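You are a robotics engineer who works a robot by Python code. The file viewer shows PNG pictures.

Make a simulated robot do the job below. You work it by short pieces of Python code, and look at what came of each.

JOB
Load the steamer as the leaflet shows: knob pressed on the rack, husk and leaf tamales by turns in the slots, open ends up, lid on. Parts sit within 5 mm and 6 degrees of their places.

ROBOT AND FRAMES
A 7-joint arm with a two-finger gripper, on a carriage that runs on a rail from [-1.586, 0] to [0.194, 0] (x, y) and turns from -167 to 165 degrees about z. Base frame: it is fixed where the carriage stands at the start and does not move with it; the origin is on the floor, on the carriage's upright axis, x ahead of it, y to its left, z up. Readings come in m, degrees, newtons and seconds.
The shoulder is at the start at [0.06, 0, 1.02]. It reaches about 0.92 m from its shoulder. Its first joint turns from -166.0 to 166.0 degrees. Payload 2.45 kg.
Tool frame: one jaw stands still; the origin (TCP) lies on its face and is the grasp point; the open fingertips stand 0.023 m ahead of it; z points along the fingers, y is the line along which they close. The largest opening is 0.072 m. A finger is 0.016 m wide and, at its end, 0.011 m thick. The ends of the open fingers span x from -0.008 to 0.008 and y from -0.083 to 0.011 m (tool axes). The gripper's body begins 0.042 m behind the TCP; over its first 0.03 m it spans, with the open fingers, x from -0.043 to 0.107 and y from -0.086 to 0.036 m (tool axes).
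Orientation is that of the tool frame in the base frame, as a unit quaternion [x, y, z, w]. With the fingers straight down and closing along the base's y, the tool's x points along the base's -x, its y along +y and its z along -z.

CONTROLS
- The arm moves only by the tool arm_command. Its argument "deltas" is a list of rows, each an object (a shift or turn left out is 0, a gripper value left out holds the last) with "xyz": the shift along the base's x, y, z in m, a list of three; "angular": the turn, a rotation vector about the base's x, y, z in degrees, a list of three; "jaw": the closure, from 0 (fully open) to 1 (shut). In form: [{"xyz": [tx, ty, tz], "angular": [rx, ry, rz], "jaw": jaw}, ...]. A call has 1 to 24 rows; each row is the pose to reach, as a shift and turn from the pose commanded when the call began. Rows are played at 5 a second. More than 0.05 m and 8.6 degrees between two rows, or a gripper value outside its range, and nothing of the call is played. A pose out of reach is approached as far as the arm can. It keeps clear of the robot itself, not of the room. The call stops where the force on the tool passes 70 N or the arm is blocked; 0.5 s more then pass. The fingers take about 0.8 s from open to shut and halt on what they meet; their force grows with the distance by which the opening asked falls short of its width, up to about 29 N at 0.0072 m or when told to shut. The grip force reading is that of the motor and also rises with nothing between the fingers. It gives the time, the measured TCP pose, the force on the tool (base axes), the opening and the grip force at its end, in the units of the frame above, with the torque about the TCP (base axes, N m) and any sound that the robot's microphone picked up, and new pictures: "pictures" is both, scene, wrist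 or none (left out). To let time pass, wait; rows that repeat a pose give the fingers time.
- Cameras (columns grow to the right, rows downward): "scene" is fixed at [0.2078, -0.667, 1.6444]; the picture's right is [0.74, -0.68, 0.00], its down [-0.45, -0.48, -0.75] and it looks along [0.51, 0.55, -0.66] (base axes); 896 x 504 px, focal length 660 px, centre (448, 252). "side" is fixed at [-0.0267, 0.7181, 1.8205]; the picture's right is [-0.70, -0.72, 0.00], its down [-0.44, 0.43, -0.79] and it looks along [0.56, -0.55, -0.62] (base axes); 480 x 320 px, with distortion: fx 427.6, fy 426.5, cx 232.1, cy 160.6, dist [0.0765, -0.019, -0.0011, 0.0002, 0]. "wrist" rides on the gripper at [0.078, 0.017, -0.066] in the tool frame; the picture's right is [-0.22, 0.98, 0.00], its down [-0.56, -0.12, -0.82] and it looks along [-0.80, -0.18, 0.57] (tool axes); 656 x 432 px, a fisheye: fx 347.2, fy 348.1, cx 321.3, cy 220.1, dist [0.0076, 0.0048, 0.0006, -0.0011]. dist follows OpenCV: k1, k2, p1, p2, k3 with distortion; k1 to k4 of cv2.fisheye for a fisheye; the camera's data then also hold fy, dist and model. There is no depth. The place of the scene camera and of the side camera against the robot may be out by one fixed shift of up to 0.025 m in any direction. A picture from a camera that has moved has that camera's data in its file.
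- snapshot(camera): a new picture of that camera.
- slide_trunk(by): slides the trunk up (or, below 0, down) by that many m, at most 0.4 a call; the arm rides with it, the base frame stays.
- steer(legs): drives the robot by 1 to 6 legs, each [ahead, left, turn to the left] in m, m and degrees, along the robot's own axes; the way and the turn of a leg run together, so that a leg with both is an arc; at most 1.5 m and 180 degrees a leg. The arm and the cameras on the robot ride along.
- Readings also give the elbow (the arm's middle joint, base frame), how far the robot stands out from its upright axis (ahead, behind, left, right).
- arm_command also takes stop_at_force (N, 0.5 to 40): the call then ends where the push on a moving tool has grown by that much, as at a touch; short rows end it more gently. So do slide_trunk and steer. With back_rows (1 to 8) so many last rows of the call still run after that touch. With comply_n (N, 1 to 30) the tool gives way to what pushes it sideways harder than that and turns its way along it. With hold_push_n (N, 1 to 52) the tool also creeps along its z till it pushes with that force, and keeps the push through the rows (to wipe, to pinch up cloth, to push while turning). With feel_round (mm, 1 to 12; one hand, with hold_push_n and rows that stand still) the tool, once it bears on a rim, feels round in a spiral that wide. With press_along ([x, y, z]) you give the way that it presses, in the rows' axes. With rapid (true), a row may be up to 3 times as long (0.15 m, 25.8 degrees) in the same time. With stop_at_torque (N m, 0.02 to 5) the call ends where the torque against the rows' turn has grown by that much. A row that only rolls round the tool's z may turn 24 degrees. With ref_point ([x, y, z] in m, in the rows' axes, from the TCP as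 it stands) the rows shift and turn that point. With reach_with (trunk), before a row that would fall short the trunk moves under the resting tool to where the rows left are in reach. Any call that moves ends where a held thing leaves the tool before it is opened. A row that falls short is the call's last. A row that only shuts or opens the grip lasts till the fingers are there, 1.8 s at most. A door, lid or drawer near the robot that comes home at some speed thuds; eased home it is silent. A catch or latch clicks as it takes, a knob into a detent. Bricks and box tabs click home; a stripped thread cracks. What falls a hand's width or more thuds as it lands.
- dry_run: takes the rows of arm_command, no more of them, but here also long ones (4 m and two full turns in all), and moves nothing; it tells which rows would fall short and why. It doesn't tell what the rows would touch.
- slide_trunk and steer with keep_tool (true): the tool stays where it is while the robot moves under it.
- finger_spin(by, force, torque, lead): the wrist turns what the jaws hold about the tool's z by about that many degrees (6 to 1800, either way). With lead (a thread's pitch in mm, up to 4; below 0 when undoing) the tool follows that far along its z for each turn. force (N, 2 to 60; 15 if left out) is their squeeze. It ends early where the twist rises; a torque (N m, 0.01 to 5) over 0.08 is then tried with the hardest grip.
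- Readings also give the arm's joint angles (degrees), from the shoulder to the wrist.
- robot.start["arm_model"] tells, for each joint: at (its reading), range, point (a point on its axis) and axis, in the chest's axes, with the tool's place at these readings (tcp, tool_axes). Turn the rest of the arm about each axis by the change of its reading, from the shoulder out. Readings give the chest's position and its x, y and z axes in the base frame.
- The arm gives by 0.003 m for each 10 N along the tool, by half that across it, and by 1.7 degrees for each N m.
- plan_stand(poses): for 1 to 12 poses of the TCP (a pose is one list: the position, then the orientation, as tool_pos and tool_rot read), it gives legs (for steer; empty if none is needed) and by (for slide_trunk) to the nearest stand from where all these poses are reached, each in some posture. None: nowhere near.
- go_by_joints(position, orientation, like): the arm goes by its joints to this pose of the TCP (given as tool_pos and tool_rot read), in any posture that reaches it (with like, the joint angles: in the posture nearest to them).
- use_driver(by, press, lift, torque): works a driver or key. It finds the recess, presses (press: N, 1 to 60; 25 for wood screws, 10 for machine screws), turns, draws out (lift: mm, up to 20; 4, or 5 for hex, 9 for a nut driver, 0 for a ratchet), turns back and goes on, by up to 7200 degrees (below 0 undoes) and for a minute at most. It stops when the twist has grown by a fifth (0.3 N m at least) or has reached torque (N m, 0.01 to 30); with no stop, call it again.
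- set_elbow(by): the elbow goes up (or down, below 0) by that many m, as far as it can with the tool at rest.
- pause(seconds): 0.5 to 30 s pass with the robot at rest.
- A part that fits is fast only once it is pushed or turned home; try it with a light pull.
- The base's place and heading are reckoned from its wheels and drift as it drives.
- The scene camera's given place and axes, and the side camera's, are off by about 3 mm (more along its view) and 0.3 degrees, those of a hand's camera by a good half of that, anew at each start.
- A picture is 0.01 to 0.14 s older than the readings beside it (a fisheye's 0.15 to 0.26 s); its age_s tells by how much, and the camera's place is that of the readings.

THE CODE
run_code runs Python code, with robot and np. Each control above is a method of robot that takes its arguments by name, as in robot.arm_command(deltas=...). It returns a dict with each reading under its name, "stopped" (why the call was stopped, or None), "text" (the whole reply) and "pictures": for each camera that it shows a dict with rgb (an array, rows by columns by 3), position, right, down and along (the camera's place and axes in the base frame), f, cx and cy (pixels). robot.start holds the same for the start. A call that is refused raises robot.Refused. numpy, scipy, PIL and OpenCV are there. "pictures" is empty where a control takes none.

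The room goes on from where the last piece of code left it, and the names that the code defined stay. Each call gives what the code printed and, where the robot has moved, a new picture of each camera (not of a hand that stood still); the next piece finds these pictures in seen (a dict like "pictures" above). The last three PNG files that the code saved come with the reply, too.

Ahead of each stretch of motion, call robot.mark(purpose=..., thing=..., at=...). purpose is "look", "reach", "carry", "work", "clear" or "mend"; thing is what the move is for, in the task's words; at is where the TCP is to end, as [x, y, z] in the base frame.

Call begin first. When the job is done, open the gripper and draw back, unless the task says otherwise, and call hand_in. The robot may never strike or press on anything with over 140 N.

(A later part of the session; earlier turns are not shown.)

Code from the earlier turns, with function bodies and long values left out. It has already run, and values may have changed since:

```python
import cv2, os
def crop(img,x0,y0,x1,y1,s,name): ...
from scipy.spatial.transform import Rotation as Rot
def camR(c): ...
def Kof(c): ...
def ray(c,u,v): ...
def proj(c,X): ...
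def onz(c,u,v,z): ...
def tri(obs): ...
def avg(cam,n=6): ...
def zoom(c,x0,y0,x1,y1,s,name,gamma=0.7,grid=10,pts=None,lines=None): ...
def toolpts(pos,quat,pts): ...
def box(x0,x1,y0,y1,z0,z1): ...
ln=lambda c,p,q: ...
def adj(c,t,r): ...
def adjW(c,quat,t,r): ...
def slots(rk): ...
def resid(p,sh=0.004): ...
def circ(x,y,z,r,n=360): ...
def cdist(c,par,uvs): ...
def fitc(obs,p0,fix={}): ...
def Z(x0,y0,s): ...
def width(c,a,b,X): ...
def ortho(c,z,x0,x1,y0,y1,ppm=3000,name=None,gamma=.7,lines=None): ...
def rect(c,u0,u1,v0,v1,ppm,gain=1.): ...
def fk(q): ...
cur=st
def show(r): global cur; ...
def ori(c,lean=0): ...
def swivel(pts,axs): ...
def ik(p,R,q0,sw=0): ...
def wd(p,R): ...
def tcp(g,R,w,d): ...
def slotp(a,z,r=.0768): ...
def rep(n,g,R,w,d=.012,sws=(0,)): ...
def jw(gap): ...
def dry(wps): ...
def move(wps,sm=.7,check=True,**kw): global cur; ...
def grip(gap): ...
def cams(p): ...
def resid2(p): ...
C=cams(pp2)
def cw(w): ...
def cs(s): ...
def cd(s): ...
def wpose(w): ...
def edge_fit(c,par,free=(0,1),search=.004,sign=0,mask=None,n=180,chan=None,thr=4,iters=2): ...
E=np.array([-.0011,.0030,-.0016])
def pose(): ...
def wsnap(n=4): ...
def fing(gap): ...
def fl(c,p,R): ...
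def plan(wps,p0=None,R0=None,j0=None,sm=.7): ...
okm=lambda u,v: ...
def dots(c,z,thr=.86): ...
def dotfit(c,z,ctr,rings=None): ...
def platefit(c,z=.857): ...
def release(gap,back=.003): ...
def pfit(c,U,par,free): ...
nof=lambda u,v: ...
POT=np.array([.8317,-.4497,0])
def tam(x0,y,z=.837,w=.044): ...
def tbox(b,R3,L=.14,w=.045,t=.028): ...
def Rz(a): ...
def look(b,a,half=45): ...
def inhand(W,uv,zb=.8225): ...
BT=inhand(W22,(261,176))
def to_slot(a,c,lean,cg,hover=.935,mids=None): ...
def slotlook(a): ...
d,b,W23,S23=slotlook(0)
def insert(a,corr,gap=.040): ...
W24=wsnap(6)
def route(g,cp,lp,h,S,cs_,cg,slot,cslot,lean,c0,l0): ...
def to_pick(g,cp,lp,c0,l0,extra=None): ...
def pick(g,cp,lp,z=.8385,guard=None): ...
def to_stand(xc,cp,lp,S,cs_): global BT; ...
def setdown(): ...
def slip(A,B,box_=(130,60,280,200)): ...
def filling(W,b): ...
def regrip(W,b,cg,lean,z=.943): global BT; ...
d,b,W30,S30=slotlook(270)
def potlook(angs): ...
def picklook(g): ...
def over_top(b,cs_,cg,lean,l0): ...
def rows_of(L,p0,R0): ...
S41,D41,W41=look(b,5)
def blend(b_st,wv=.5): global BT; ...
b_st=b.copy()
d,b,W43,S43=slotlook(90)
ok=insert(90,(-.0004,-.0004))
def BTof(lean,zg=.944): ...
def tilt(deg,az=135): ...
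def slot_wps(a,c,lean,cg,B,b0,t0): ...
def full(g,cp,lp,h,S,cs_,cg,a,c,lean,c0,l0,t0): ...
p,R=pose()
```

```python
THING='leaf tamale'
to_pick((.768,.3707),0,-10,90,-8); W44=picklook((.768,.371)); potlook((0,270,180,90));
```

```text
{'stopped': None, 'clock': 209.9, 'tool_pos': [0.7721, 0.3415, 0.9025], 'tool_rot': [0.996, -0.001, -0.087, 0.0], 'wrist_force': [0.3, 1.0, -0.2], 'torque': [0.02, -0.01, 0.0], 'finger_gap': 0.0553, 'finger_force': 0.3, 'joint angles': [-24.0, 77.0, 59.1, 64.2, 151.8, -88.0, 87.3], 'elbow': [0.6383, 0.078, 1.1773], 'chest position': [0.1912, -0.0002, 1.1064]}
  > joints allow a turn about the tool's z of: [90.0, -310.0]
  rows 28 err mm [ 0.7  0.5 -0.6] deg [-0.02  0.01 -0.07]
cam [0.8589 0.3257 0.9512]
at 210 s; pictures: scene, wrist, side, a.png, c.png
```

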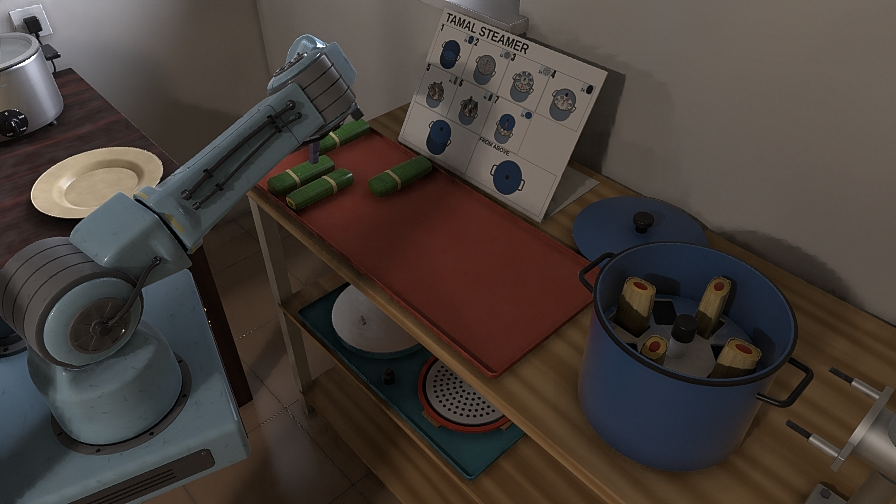

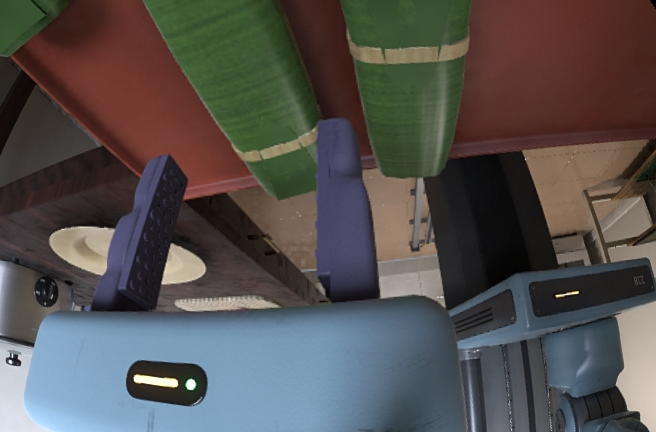

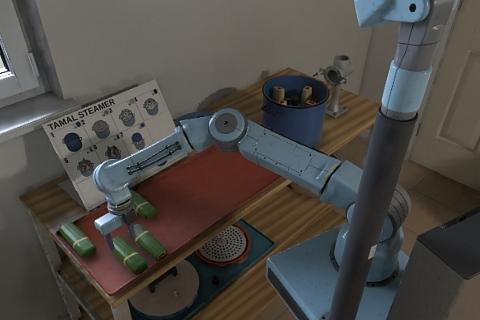

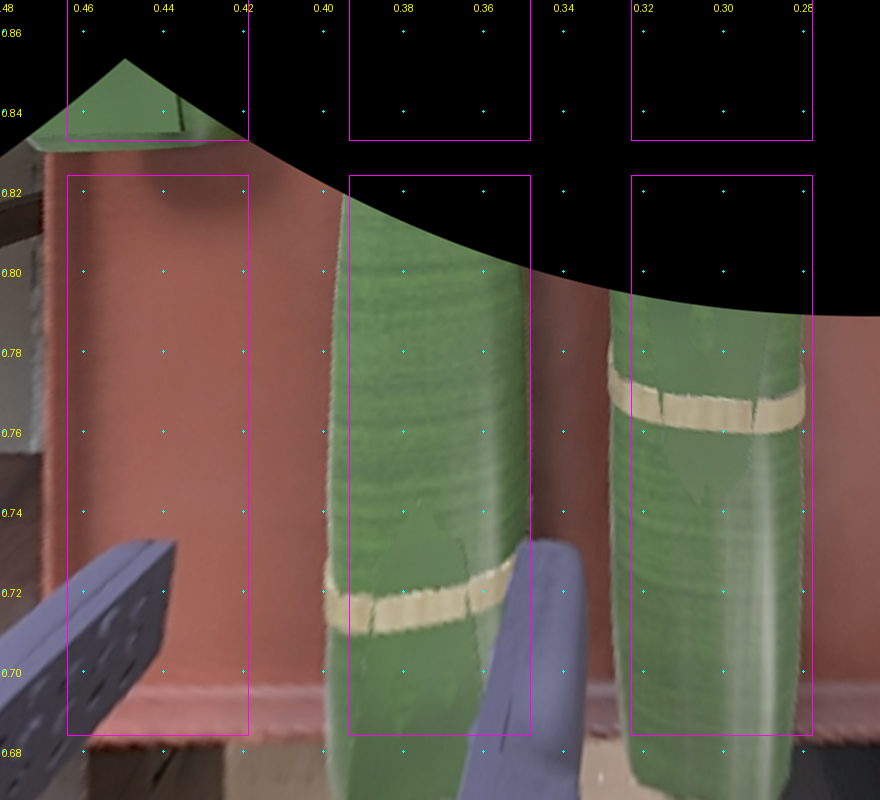

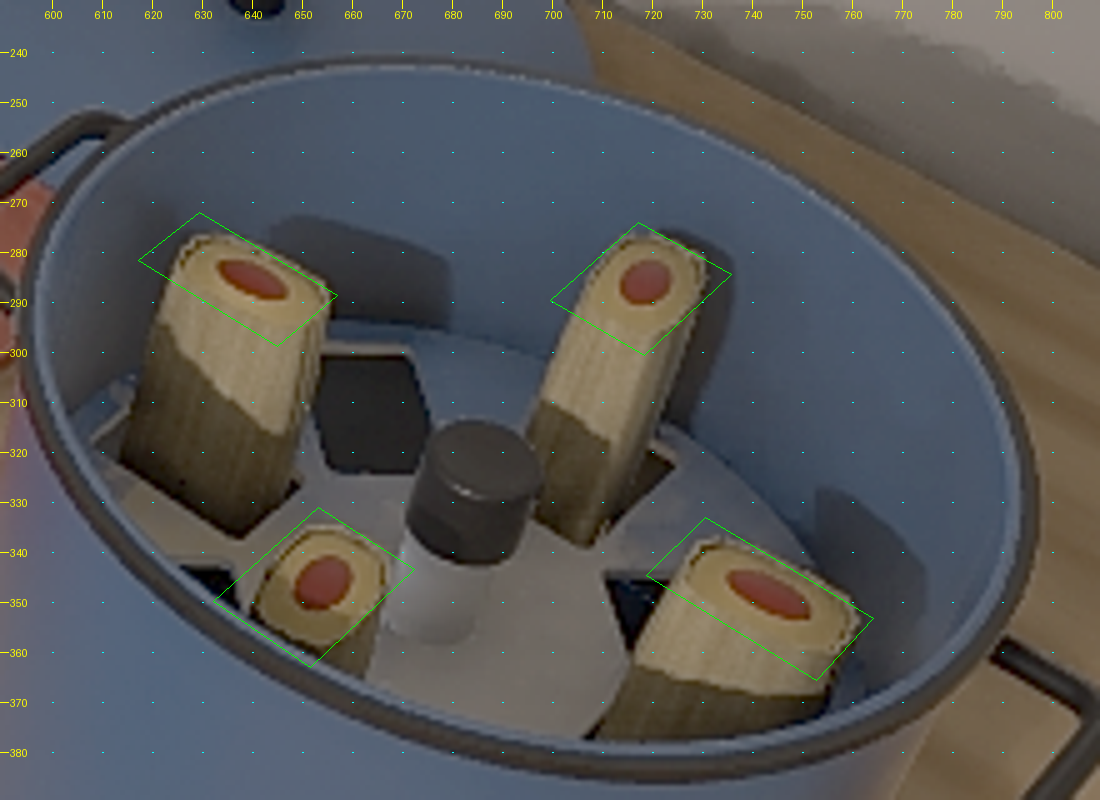

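```python
pick((.768,.371),0,-10); W45=wsnap(); assert .042<cur['finger_gap']<.047
to_stand(.684,0,-10,(.81,.06),60); W46=wsnap(); slip(W45,W46)
p,R=pose()
for cg,c in((150,225),(-30,-135)): print(cg,dry([(p+[0,0,-.012],R)]+full((.768,.371),0,-10,.085,(.81,.06),60,cg,45,c,-13,90,-8,3)[7:]))
```

```text
{'stopped': None, 'clock': 211.6, 'tool_pos': [0.7712, 0.3437, 0.8527], 'tool_rot': [0.996, -0.001, -0.087, 0.0], 'wrist_force': [-0.7, -0.2, 0.2], 'torque': [0.01, 0.0, 0.03], 'finger_gap': 0.0553, 'finger_force': 0.0, 'joint angles': [-25.2, 81.3, 57.2, 62.4, 148.4, -84.0, 85.4], 'elbow': [0.6428, 0.086, 1.1476], 'chest position': [0.1911, -0.0003, 1.1064]}
  > joints allow a turn about the tool's z of: [90.0, -300.0]
  rows 8 err mm [-0.1 -0.3  0.3] deg [-0.05 -0.03 -0.06]
{'stopped': None, 'clock': 212.4, 'tool_pos': [0.7712, 0.3438, 0.8528], 'tool_rot': [0.996, -0.001, -0.087, 0.0], 'wrist_force': [-0.6, 1.5, -0.5], 'torque': [-0.02, 0.01, -0.02], 'finger_gap': 0.0445, 'finger_force': 24.7, 'joint angles': [-25.2, 81.3, 57.3, 62.4, 148.4, -84.0, 85.4], 'elbow': [0.6427, 0.0861, 1.1514], 'chest position': [0.1911, -0.0002, 1.1064]}
  > mean force: [-0.06, 0.2, 0.06]
  > joints allow a turn about the tool's z of: [90.0, -300.0]
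{'stopped': None, 'clock': 216.9, 'tool_pos': [0.8232, 0.0325, 0.9154], 'tool_rot': [0.664, 0.382, 0.557, -0.32], 'wrist_force': [0.2, 1.4, -1.7], 'torque': [0.0, -0.01, -0.02], 'finger_gap': 0.0445, 'finger_force': 24.6, 'joint angles': [39.5, 93.1, 67.3, 102.3, 35.6, 17.3, 34.6], 'elbow': [0.5111, -0.3236, 1.0716], 'chest position': [0.1911, 0.0007, 1.1069]}
  > joints allow a turn about the tool's z of: [180.0, -290.0]
  rows 22 err mm [-0.3 -0.4 -1.1] deg [-0.03 -0.05 -0.19]
150 every row is in reach
-30 would fall short: row 8, 9, 10, 11 (row 8: joint 6, 7 at its end (1 is at the shoulder); short by 0.02 m and 6.0 degrees; another posture of the arm reaches the last pose; with reach_with the robot looks for a place from which the rows are in reach)
at 217 s; pictures: scene, wrist, side, s.png
```

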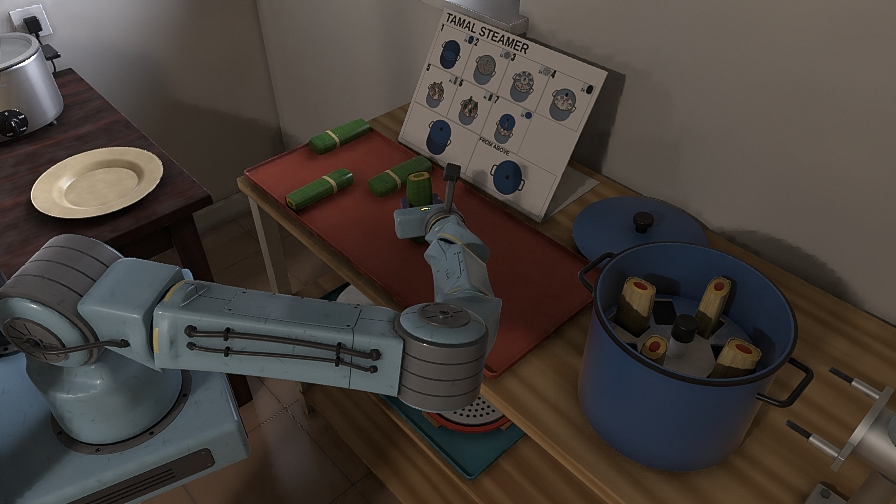

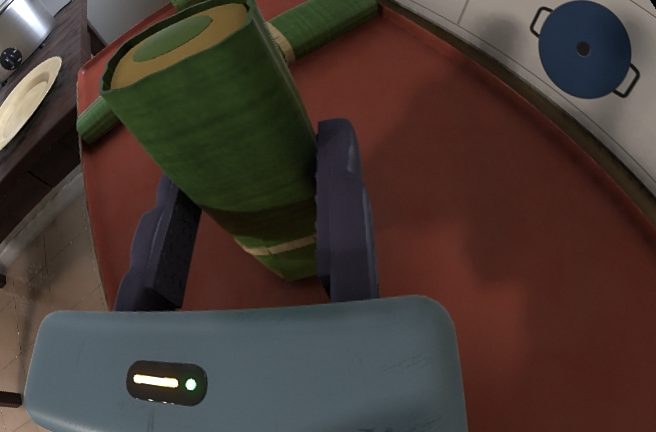

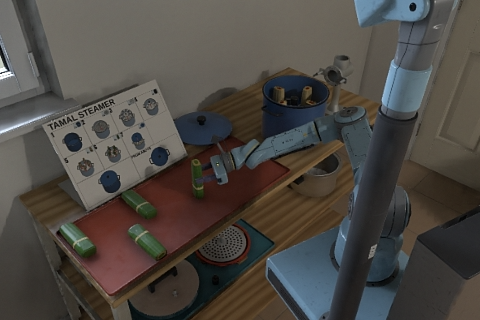

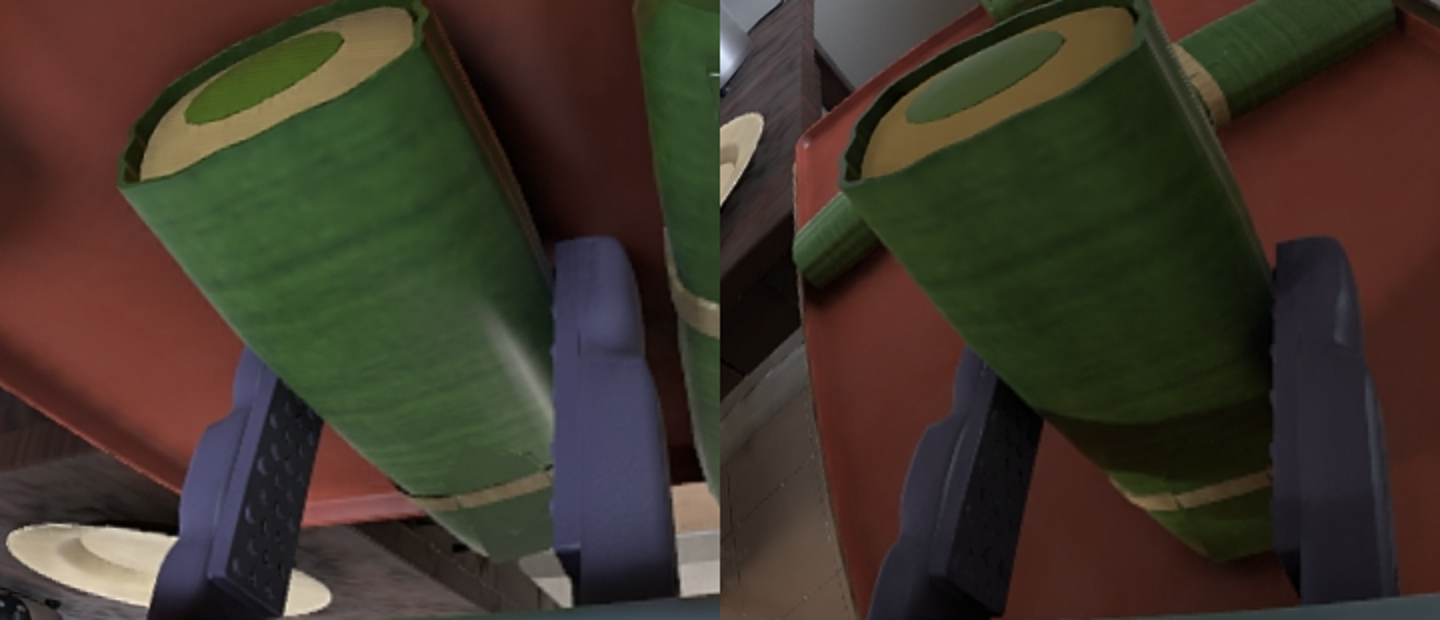

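```python
def filling(W,b):
    u,v=proj(W,[b[0],b[1],b[2]+.1385])[0].round().astype(int); im=cv2.GaussianBlur(W['rgb'].astype(np.float32),(0,0),1)+3
    f=np.log(im[...,0]/im[...,1]); n,lab,s,ce=cv2.connectedComponentsWithStats((f<0.0).astype(np.uint8)); i=lab[v,u]; print('filling',ce[i].round(1),s[i,2:],'pred',(u,v))
    if not(i>0 and 500<s[i,4]<4500 and np.linalg.norm(ce[i]-[u,v])<22): raise RuntimeError('filling not found')
    return ce[i]
b=setdown(); over_top(b,60,150,-13,80); S47,D47,W47=look(b,150); print(onz(W47,*filling(W47,b),.961),b)
print(dry(full((.768,.371),0,-10,.085,(.81,.06),60,150,45,225,-13,90,-8,3)[10:]))
```

```text
{'stopped': "stopped in row 4: the force on the tool changed by as much as was asked; the commanded pose now lies on the row's line, as far along as the tool got", 'clock': 218.3, 'tool_pos': [0.8241, 0.0337, 0.9108], 'tool_rot': [0.664, 0.382, 0.557, -0.32], 'wrist_force': [0.4, -0.4, -0.6], 'torque': [-0.03, -0.03, 0.0], 'finger_gap': 0.0445, 'finger_force': 24.3, 'joint angles': [39.3, 93.5, 67.1, 102.0, 35.5, 17.4, 34.3], 'elbow': [0.5096, -0.3254, 1.0648], 'chest position': [0.1911, 0.0007, 1.1068]}
  > joints allow a turn about the tool's z of: [180.0, -290.0]
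  > stopped in row 4: the force on the tool changed by as much as was asked; the commanded pose now lies on the row's line, as far along as the tool got
bottom [0.8104 0.0603 0.8234]
{'stopped': None, 'clock': 219.5, 'tool_pos': [0.8241, 0.0338, 0.9105], 'tool_rot': [0.665, 0.382, 0.557, -0.32], 'wrist_force': [0.1, 0.2, 0.3], 'torque': [0.0, 0.02, 0.0], 'finger_gap': 0.0574, 'finger_force': 0.1, 'joint angles': [39.3, 93.5, 67.1, 102.0, 35.5, 17.4, 34.3], 'elbow': [0.5096, -0.3254, 1.0648], 'chest position': [0.1911, 0.0006, 1.1069]}
  > mean force: [0.22, 0.18, -0.35]
  > joints allow a turn about the tool's z of: [180.0, -290.0]
{'stopped': None, 'clock': 224.7, 'tool_pos': [0.82, 0.0779, 1.0021], 'tool_rot': [0.257, 0.96, -0.031, 0.107], 'wrist_force': [-1.1, -0.3, -0.1], 'torque': [0.02, 0.01, -0.02], 'finger_gap': 0.0485, 'finger_force': 0.1, 'joint angles': [-18.9, 42.1, 12.7, 94.9, -40.3, 43.8, 53.3], 'elbow': [0.5473, 0.012, 1.381], 'chest position': [0.191, 0.0006, 1.107]}
  > joints allow a turn about the tool's z of: [250.0, -240.0]
  rows 24 err mm [-0.1 -0.1  0.6] deg [-0.08  0.28  0.03]
filling [255.9 111.7] [ 39  33 911] pred (np.int64(256), np.int64(112))
[0.8104 0.0603 0.961 ] [0.8104 0.0603 0.8225]
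every row is in reach
at 225 s; pictures: scene, wrist, side, a.png, c.png
```

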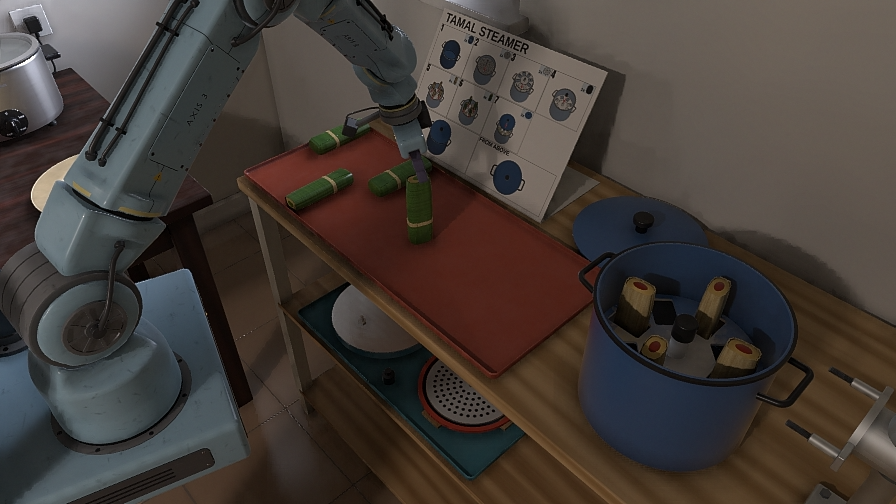

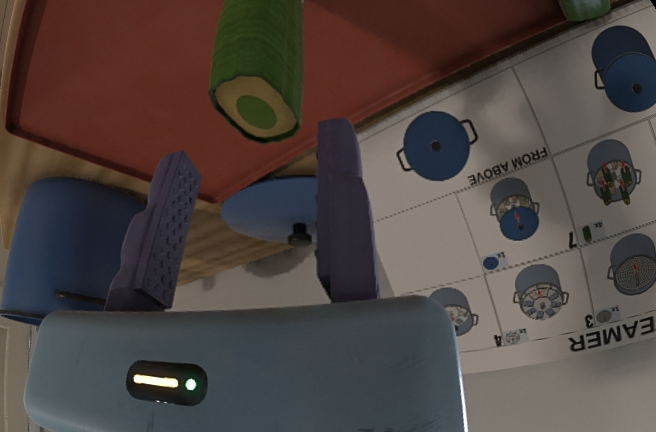

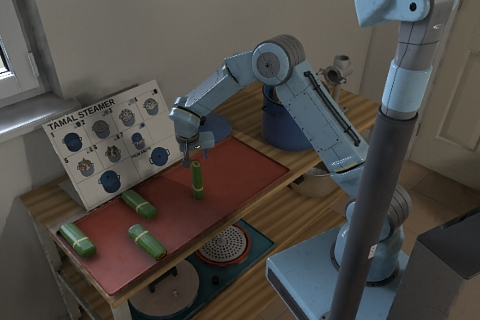

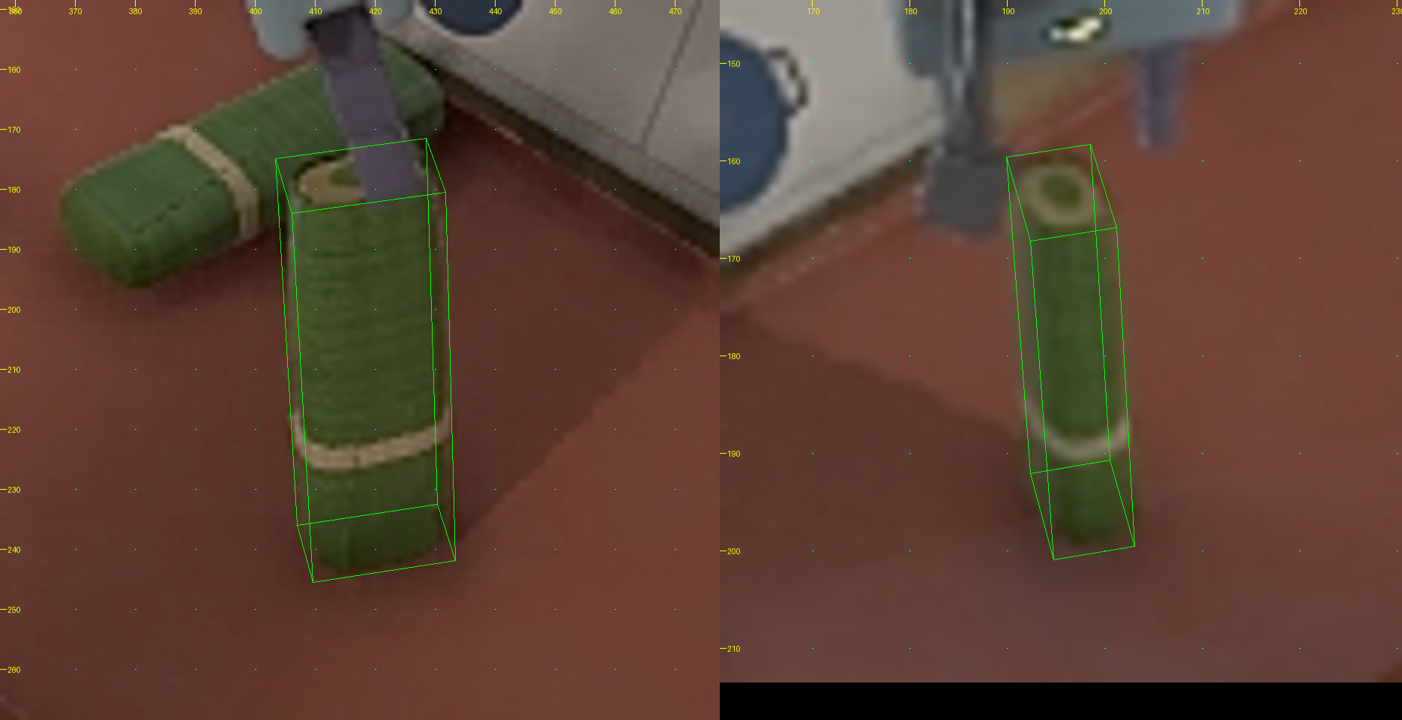

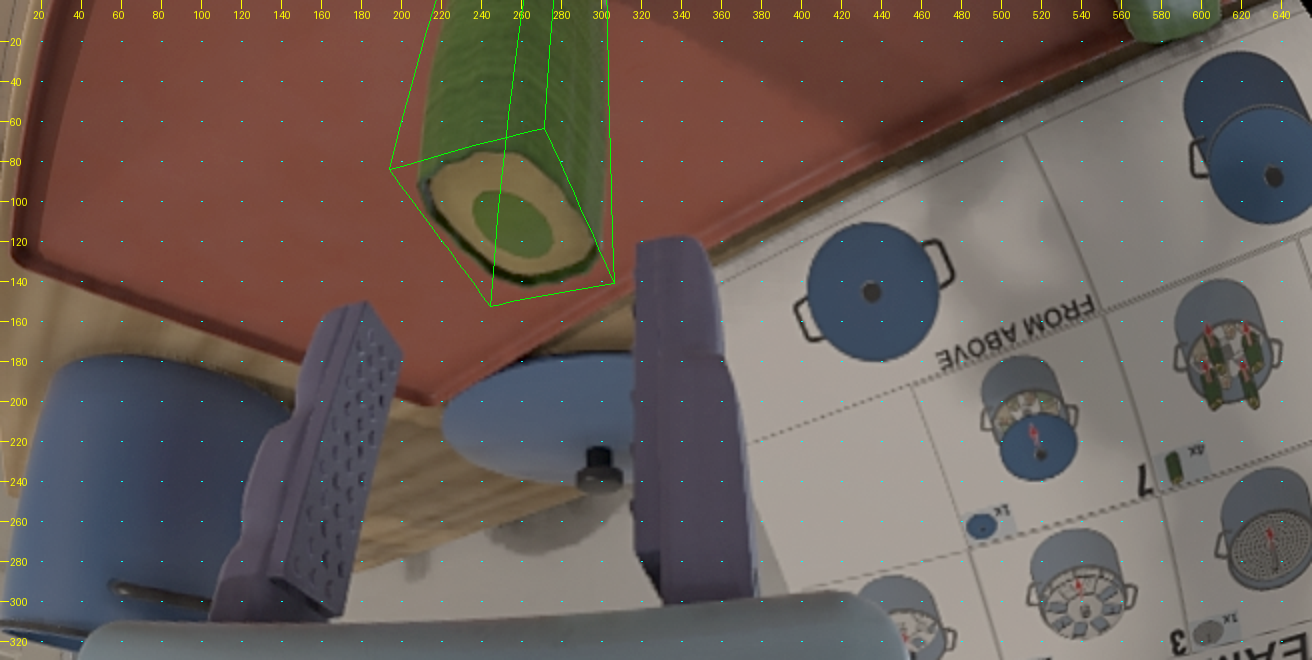

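```python
b_st=b.copy(); W48=regrip(W47,b,150,-13,.944); blend(b_st)
def to_slot2(a,c,lean,cg,t0):
    p,R=pose(); b0=p+R.apply(BT); robot.mark(purpose='carry',thing=THING,at=list(slotp(a,.857)-ori(c,lean).apply(BT)))
    return move([(p+[0,0,.025],R,None,.02)]+slot_wps(a,c,lean,cg,BT,b0,t0))
to_slot2(45,225,-13,150,3); d,b,W49,S49=slotlook(45)
```

```text
filling [255.9 111.7] [ 39  33 911] pred (np.int64(256), np.int64(112))
[0.8104 0.0603 0.961 ] [0.8104 0.0603 0.8225]
{'stopped': None, 'clock': 226.3, 'tool_pos': [0.8175, 0.0718, 0.957], 'tool_rot': [0.258, 0.96, -0.029, 0.108], 'wrist_force': [1.0, -1.1, 0.1], 'torque': [0.01, -0.01, 0.0], 'finger_gap': 0.0417, 'finger_force': 0.1, 'joint angles': [-19.7, 45.6, 10.3, 96.9, -40.7, 37.0, 57.5], 'elbow': [0.5674, 0.0141, 1.3681], 'chest position': [0.191, 0.0007, 1.107]}
  > joints allow a turn about the tool's z of: [210.0, -240.0]
  rows 8 err mm [ 0.7  0.2 -0.3] deg [ 0.06  0.16 -0.05]
{'stopped': None, 'clock': 227.1, 'tool_pos': [0.8173, 0.0716, 0.9571], 'tool_rot': [0.258, 0.96, -0.03, 0.108], 'wrist_force': [-0.1, -0.7, -0.1], 'torque': [-0.04, 0.0, 0.02], 'finger_gap': 0.0268, 'finger_force': 26.7, 'joint angles': [-19.8, 45.6, 10.3, 96.9, -40.7, 37.1, 57.5], 'elbow': [0.5674, 0.0141, 1.3681], 'chest position': [0.191, 0.0006, 1.107]}
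  > mean force: [-0.23, -0.18, 0.13]
  > joints allow a turn about the tool's z of: [210.0, -240.0]
filling [277.2 216.4] [ 48  24 845] pred (np.int64(272), np.int64(219))
seen y -0.0128 gap/2 0.0134
[ 0.0287 -0.0129  0.1299]
by stand [ 0.0275 -0.0149  0.1302] by eye [ 0.0287 -0.0129  0.1299]
{'stopped': None, 'clock': 232.4, 'tool_pos': [0.8707, -0.3861, 1.0694], 'tool_rot': [-0.384, 0.916, 0.02, 0.115], 'wrist_force': [-0.1, 0.2, -1.4], 'torque': [0.02, 0.01, -0.02], 'finger_gap': 0.0268, 'finger_force': 26.0, 'joint angles': [27.1, 65.7, 33.2, 34.9, -46.1, 92.1, -98.9], 'elbow': [0.5494, -0.2601, 1.2438], 'chest position': [0.1911, 0.0006, 1.1069]}
  > joints allow a turn about the tool's z of: [290.0, -70.0]
  rows 24 err mm [-0.8  0.   0.3] deg [ 0.08 -0.01  0.02]
disc [ 0.7891 -0.4642  0.9805  0.1127] (22, 10, np.float64(0.66)) offset [-42.6 -14.5  57.9]
bottom [ 0.8852 -0.3952  0.9353] minus slot [-0.6 -0.   0. ]
at 232 s; pictures: scene, wrist, side, c.png, a.png
```

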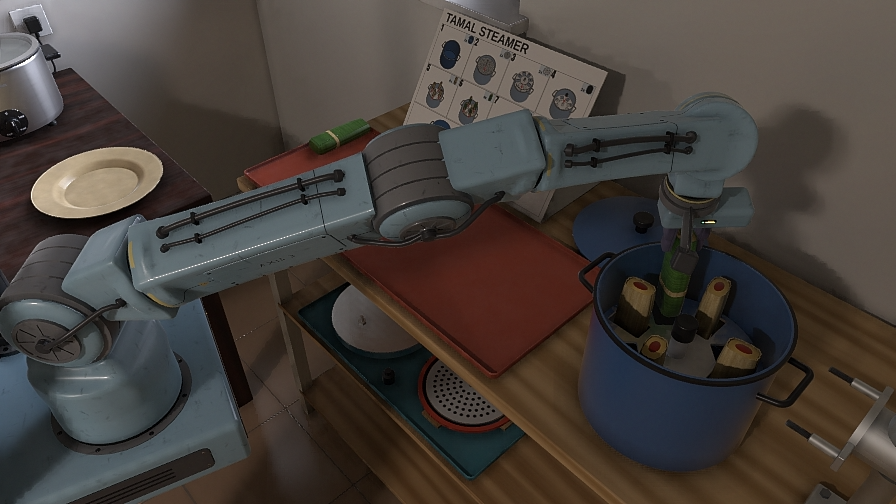

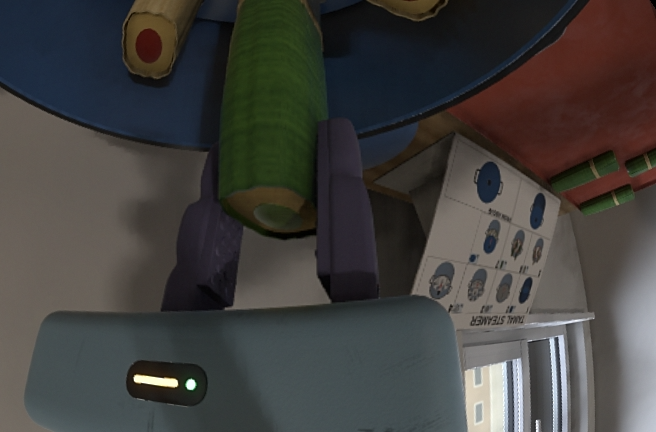

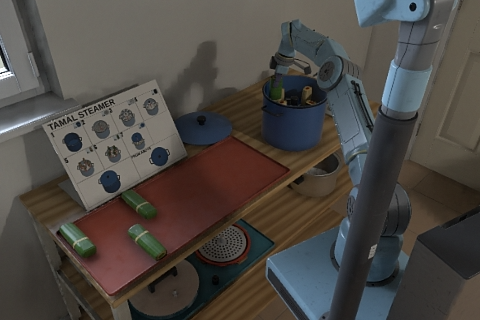

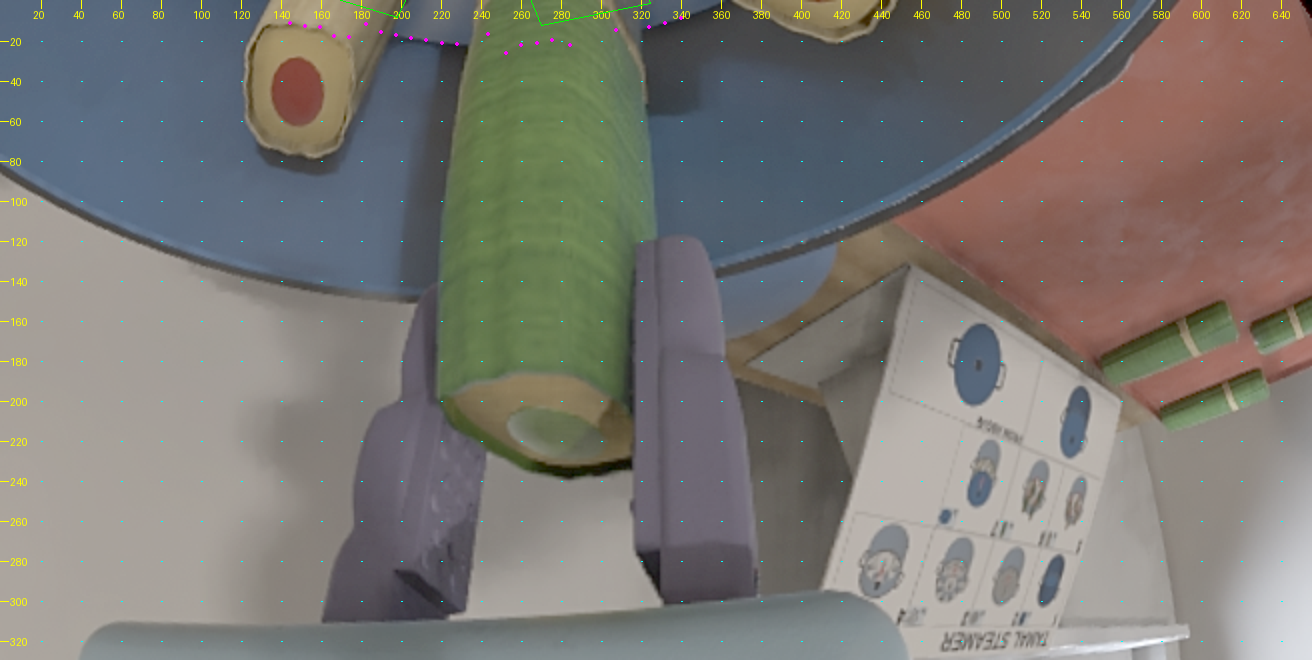

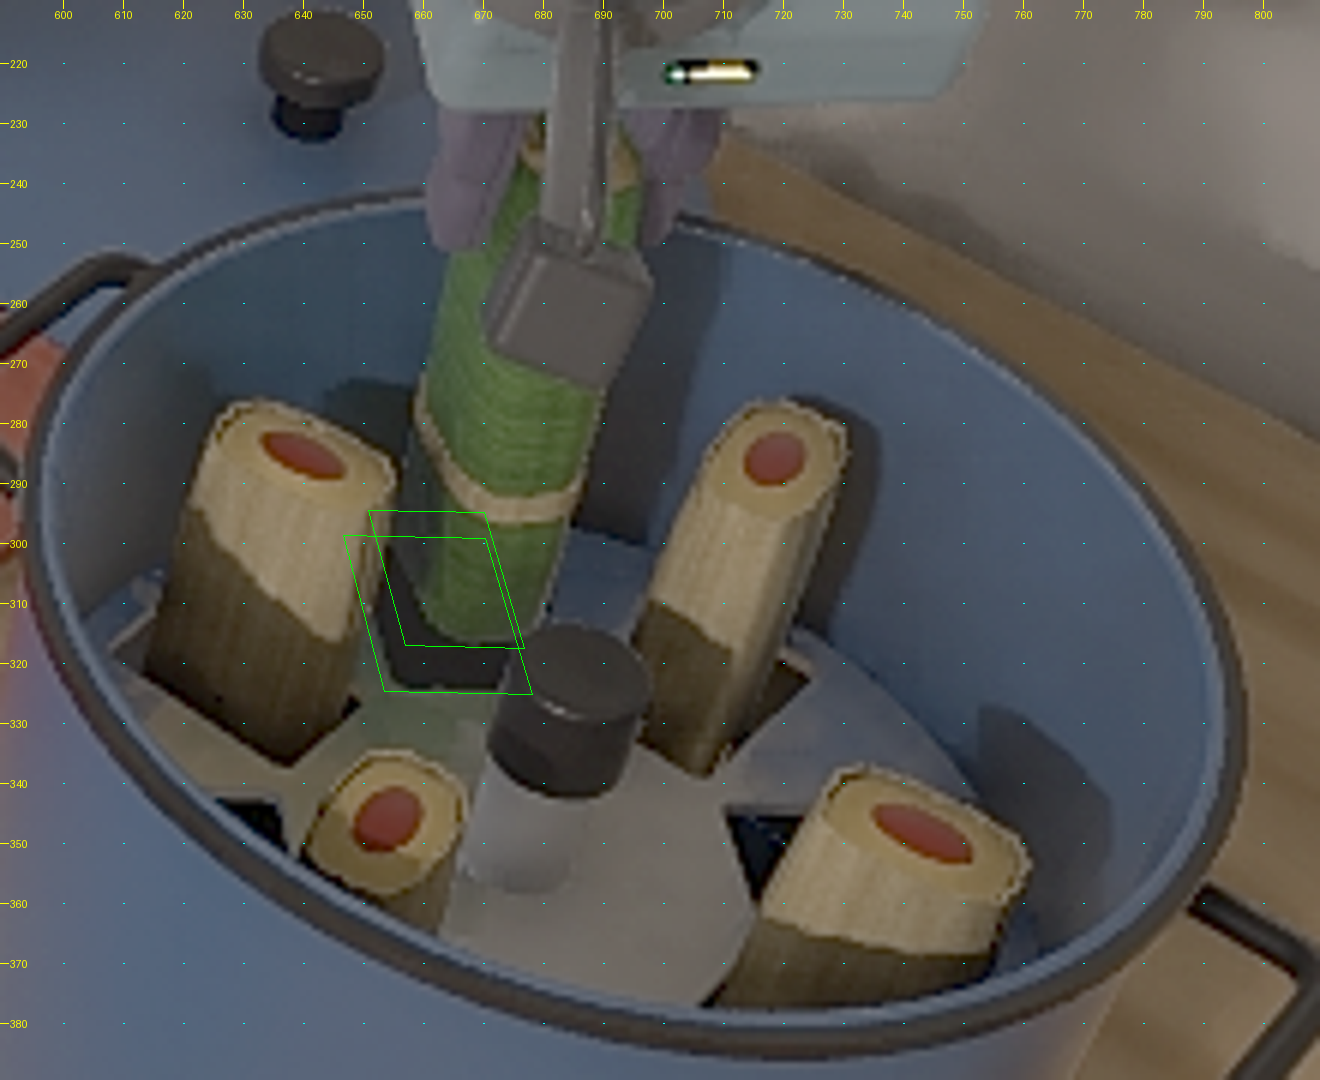

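```python
m=lambda u,v: not(v>292 or (205<u<385))
print('rim',edge_fit(W49,[.8315,-.4507,1.018,.117],(0,1),search=.003,sign=1,thr=1.,mask=m)[::2])
print('rim23',edge_fit(W23,[.8315,-.4507,1.018,.117],(0,1,2),search=.002,sign=1,thr=1.,mask=lambda u,v:v<290 or u>480)[::2])
print('rim30',edge_fit(W30,[.8315,-.4507,1.018,.117],(0,1,2),search=.002,sign=1,thr=1.,mask=lambda u,v:v<290 or u>480)[::2])
print('rim43',edge_fit(W43,[.8315,-.4507,1.018,.117],(0,1,2),search=.002,sign=1,thr=1.,mask=m)[::2])
print('husk0',onz(W49,148,45,.9955),onz(W43,448,141,.9955),onz(W24,259,177,.9955),onz(C['S'],718.5,286,.9955))
p,R=pose(); M=R.as_matrix()@ori(0,-13).inv().as_matrix(); B=tbox(p+R.apply(BT),M)
zoom(S49,635,230,725,335,10,'a.png',gamma=.55,lines=[proj(S49,l) for l in B])
zoom(W49,120,0,420,260,4,'b.png',gamma=.55,lines=[proj(W49,np.concatenate([np.linspace(l[i],l[i+1],12) for i in range(len(l)-1)])) for l in B])
```

```text
rim (array([ 0.8283, -0.4488,  1.018 ,  0.117 ]), (44, 32, np.float64(0.22)))
rim23 (array([ 0.8314, -0.4494,  1.0207,  0.117 ]), (106, 85, np.float64(0.2)))
rim30 (array([ 0.8287, -0.4513,  1.0188,  0.117 ]), (108, 76, np.float64(0.23)))
rim43 (array([ 0.8299, -0.4473,  1.0181,  0.117 ]), (114, 92, np.float64(0.25)))
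husk0 [ 0.9072 -0.4474  0.9955] [ 0.9079 -0.4482  0.9955] [ 0.9087 -0.4477  0.9955] [ 0.9125 -0.4489  0.9955]
at 232 s; pictures: a.png, b.png
```

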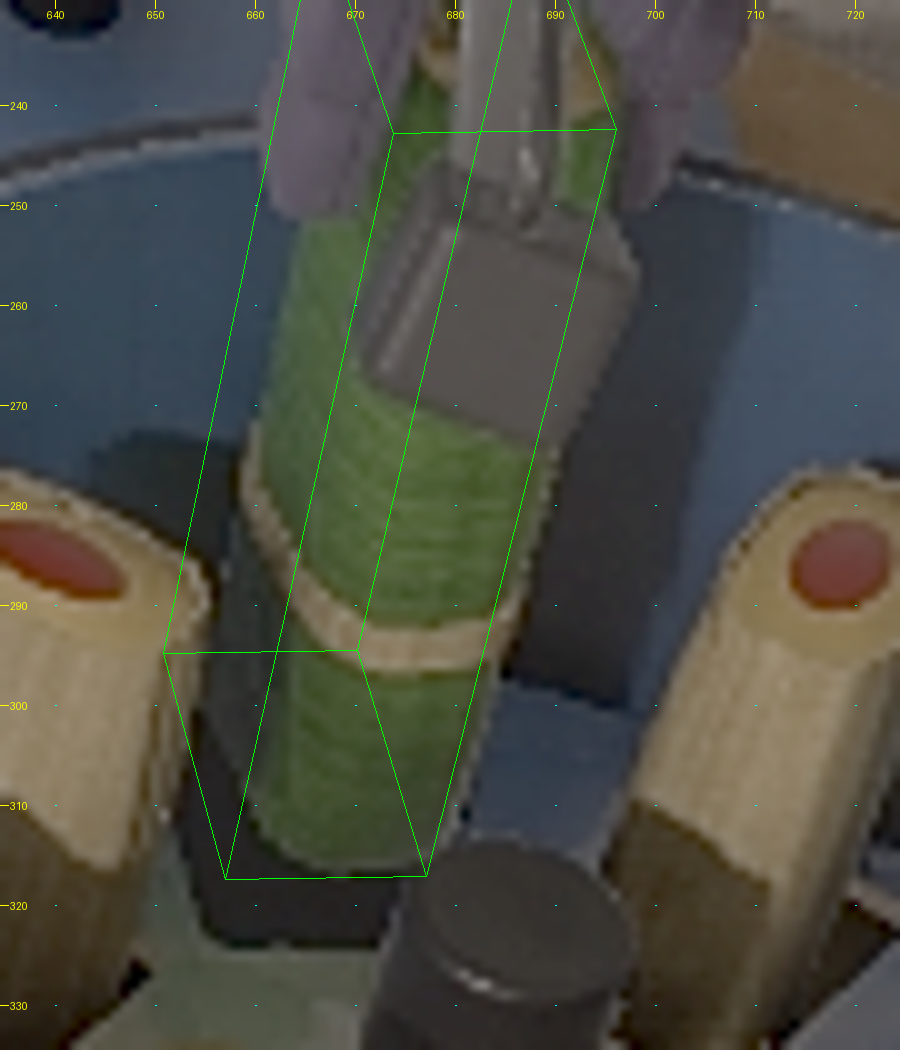

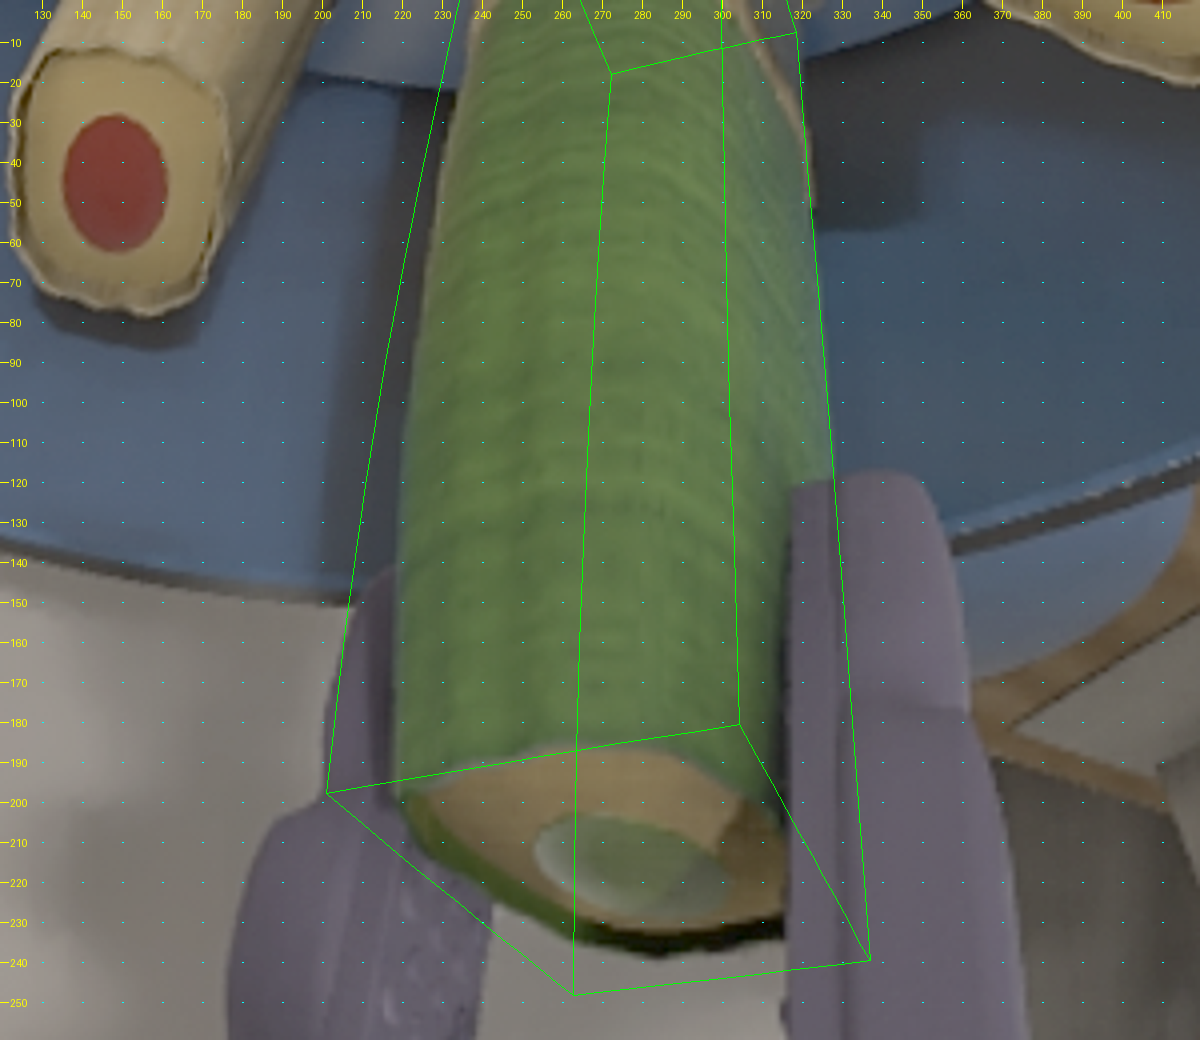

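```python
def insert2(a,c,lean,t0,shift,t1=.3,gap=.038):
    sc=slotp(a+.2,.921)+[*shift,0]; W=[]
    for z in(.930,.91,.89,.87,.859,.851):
        t=t1+(t0-t1)*np.clip((z-.859)/(.93-.859),0,1); Rt=tilt(t); up=Rt.apply([0,0,1]); R=Rt*ori(c+.2,lean)
        W.append((sc+up*(z-.921)-R.apply(BT),R,None,.005))
    r=move(W,sm=.3,stop_at_force=3); p,R=pose(); b=p+R.apply(BT); print('bottom',b,'minus slot',((b-slotp(a+.2,.857)-[*shift,0])*1000).round(1))
    if r['stopped'] and b[2]<.862: robot.mark(purpose='clear',thing=THING,at=list(p+[0,0,.08])); release(gap); return True
    return False
ok=insert2(45,225,-13,3,(-.0017,.0011)); potlook((0,270,180,90,45)); print(ok)
```

```text
{'stopped': "stopped in row 19: the force on the tool changed by as much as was asked; the commanded pose now lies on the row's line, as far along as the tool got", 'clock': 236.6, 'tool_pos': [0.8753, -0.3886, 0.9927], 'tool_rot': [-0.382, 0.917, 0.045, 0.108], 'wrist_force': [0.0, 0.4, -1.8], 'torque': [0.01, 0.01, 0.04], 'finger_gap': 0.0263, 'finger_force': 26.2, 'joint angles': [26.6, 72.7, 32.5, 32.8, -44.7, 89.3, -99.1], 'elbow': [0.5582, -0.2634, 1.1992], 'chest position': [0.1912, 0.0005, 1.1069]}
  > joints allow a turn about the tool's z of: [290.0, -70.0]
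  > stopped in row 19: the force on the tool changed by as much as was asked; the commanded pose now lies on the row's line, as far along as the tool got
  rows 19 err mm [0.6 0.6 7. ] deg [ 0.5  -0.08  0.08]
bottom [ 0.8852 -0.3926  0.858 ] minus slot [1.1 1.5 1. ]
{'stopped': None, 'clock': 237.3, 'tool_pos': [0.875, -0.3887, 0.9932], 'tool_rot': [-0.382, 0.917, 0.042, 0.104], 'wrist_force': [-0.1, 0.9, -0.3], 'torque': [0.03, 0.03, 0.0], 'finger_gap': 0.0376, 'finger_force': 0.0, 'joint angles': [26.4, 72.7, 32.1, 32.5, -45.0, 89.6, -99.2], 'elbow': [0.5627, -0.2633, 1.1965], 'chest position': [0.191, 0.0007, 1.1069]}
  > mean force: [-0.14, -0.04, -0.19]
  > joints allow a turn about the tool's z of: [290.0, -70.0]
True
at 237 s; pictures: scene, wrist, side, c.png
```

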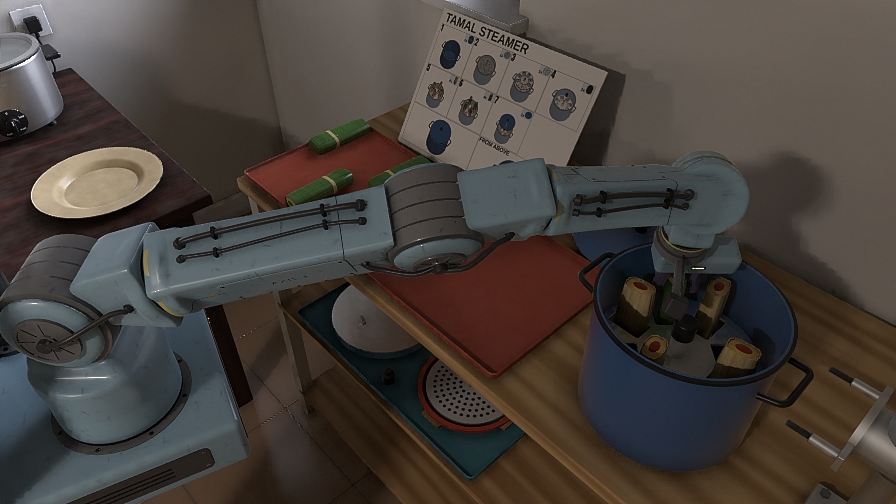

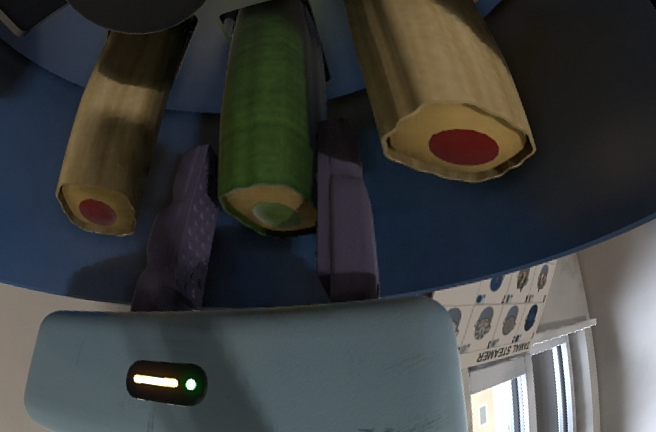

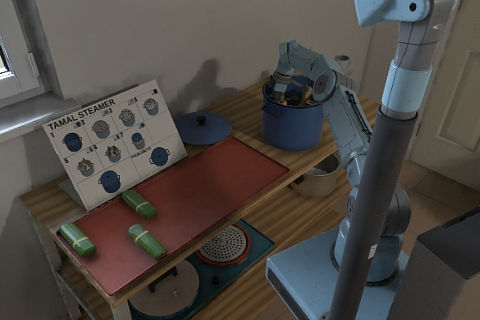

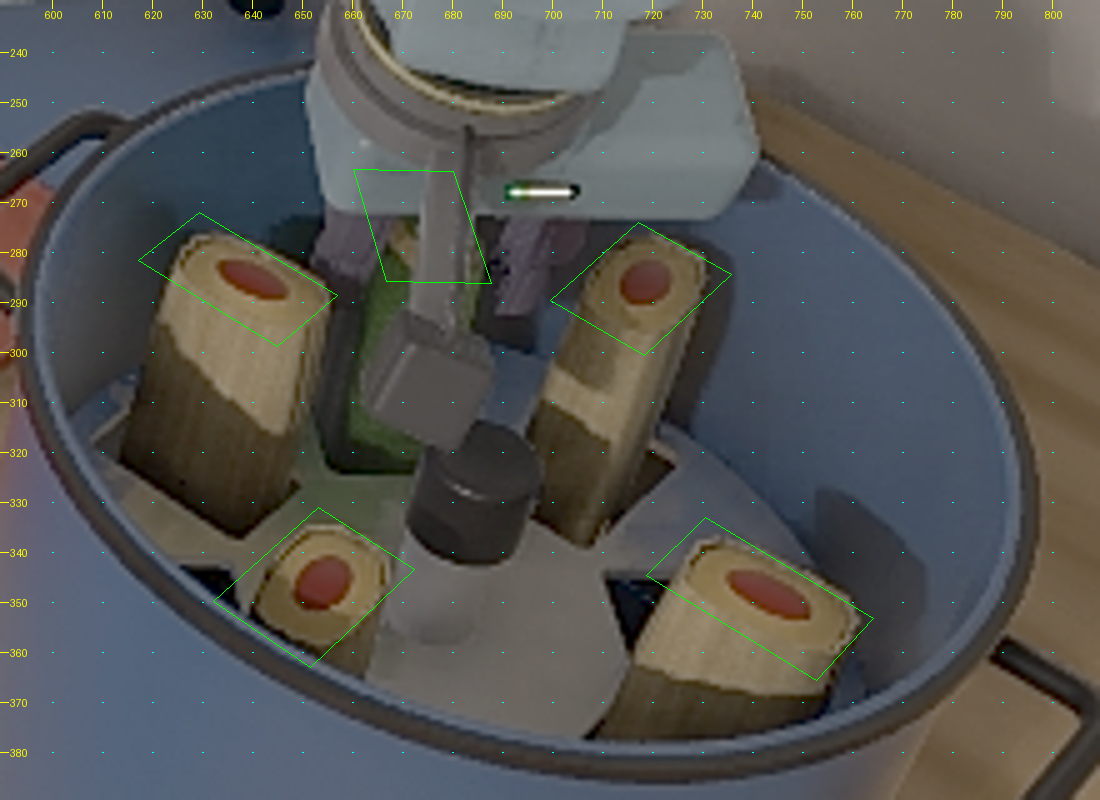

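```python
def to_pick(g,cp,lp,c0,l0,tl=0):
    p,R=pose(); y=R.apply([0,1,0]); Rt=ori(cp,lp); g=np.array([*g,.8385]); pre=tcp(g+[0,0,.05],Rt,.054,.012)
    robot.mark(purpose='reach',thing=THING,at=list(tcp(g,Rt,.047,.012)))
    f=lambda t:ori(c0+(cp-c0)*t,l0+(lp-l0)*t)
    return move([(p+y*.0045+[0,0,.003],R,None,.006),(p+y*.0048+[0,0,.036],tilt(tl*.25)*R,None,.025),(p+y*.0055+[0,0,.072],tilt(tl)*R,None,.03),([.81,-.30,1.08],f(.15),.056),([.80,0,1.04],f(.6)),(pre+[-.005,-.02,.04],Rt),(pre,Rt,None,.02)])
p,R=pose(); ts=[]
for cs_,cg in((105,195),(120,210),(90,180)):
    ts.append(dry([(p+R.apply([0,.005,0])+[0,0,.075],tilt(6)*R)]+full((.739,.3075),180,-10,.085,(.81,.04),cs_,cg,225,225,5,225,-13,1.5))); print(cs_,ts[-1])
assert 'every' in ts[0]
to_pick((.739,.3075),180,-10,225,-13,6); W50=picklook((.75,.3075)); potlook((0,270,180,90,45));
```

```text
105 every row is in reach
120 every row is in reach
90 every row is in reach
{'stopped': None, 'clock': 243.4, 'tool_pos': [0.7385, 0.3293, 0.9006], 'tool_rot': [0.0, 0.996, 0.0, 0.09], 'wrist_force': [-0.5, 0.7, -0.4], 'torque': [0.0, 0.0, 0.02], 'finger_gap': 0.0549, 'finger_force': 0.0, 'joint angles': [-48.3, 53.7, 6.5, 89.9, -32.1, 35.0, 47.0], 'elbow': [0.5406, 0.1783, 1.3148], 'chest position': [0.191, 0.0007, 1.1071]}
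  > joints allow a turn about the tool's z of: [210.0, -240.0]
  rows 28 err mm [ 0.6 -1.7 -0.7] deg [-0.01 -0.3   0.04]
cam [0.6491 0.3511 0.9506]
at 243 s; pictures: scene, wrist, side, a.png, c.png
```

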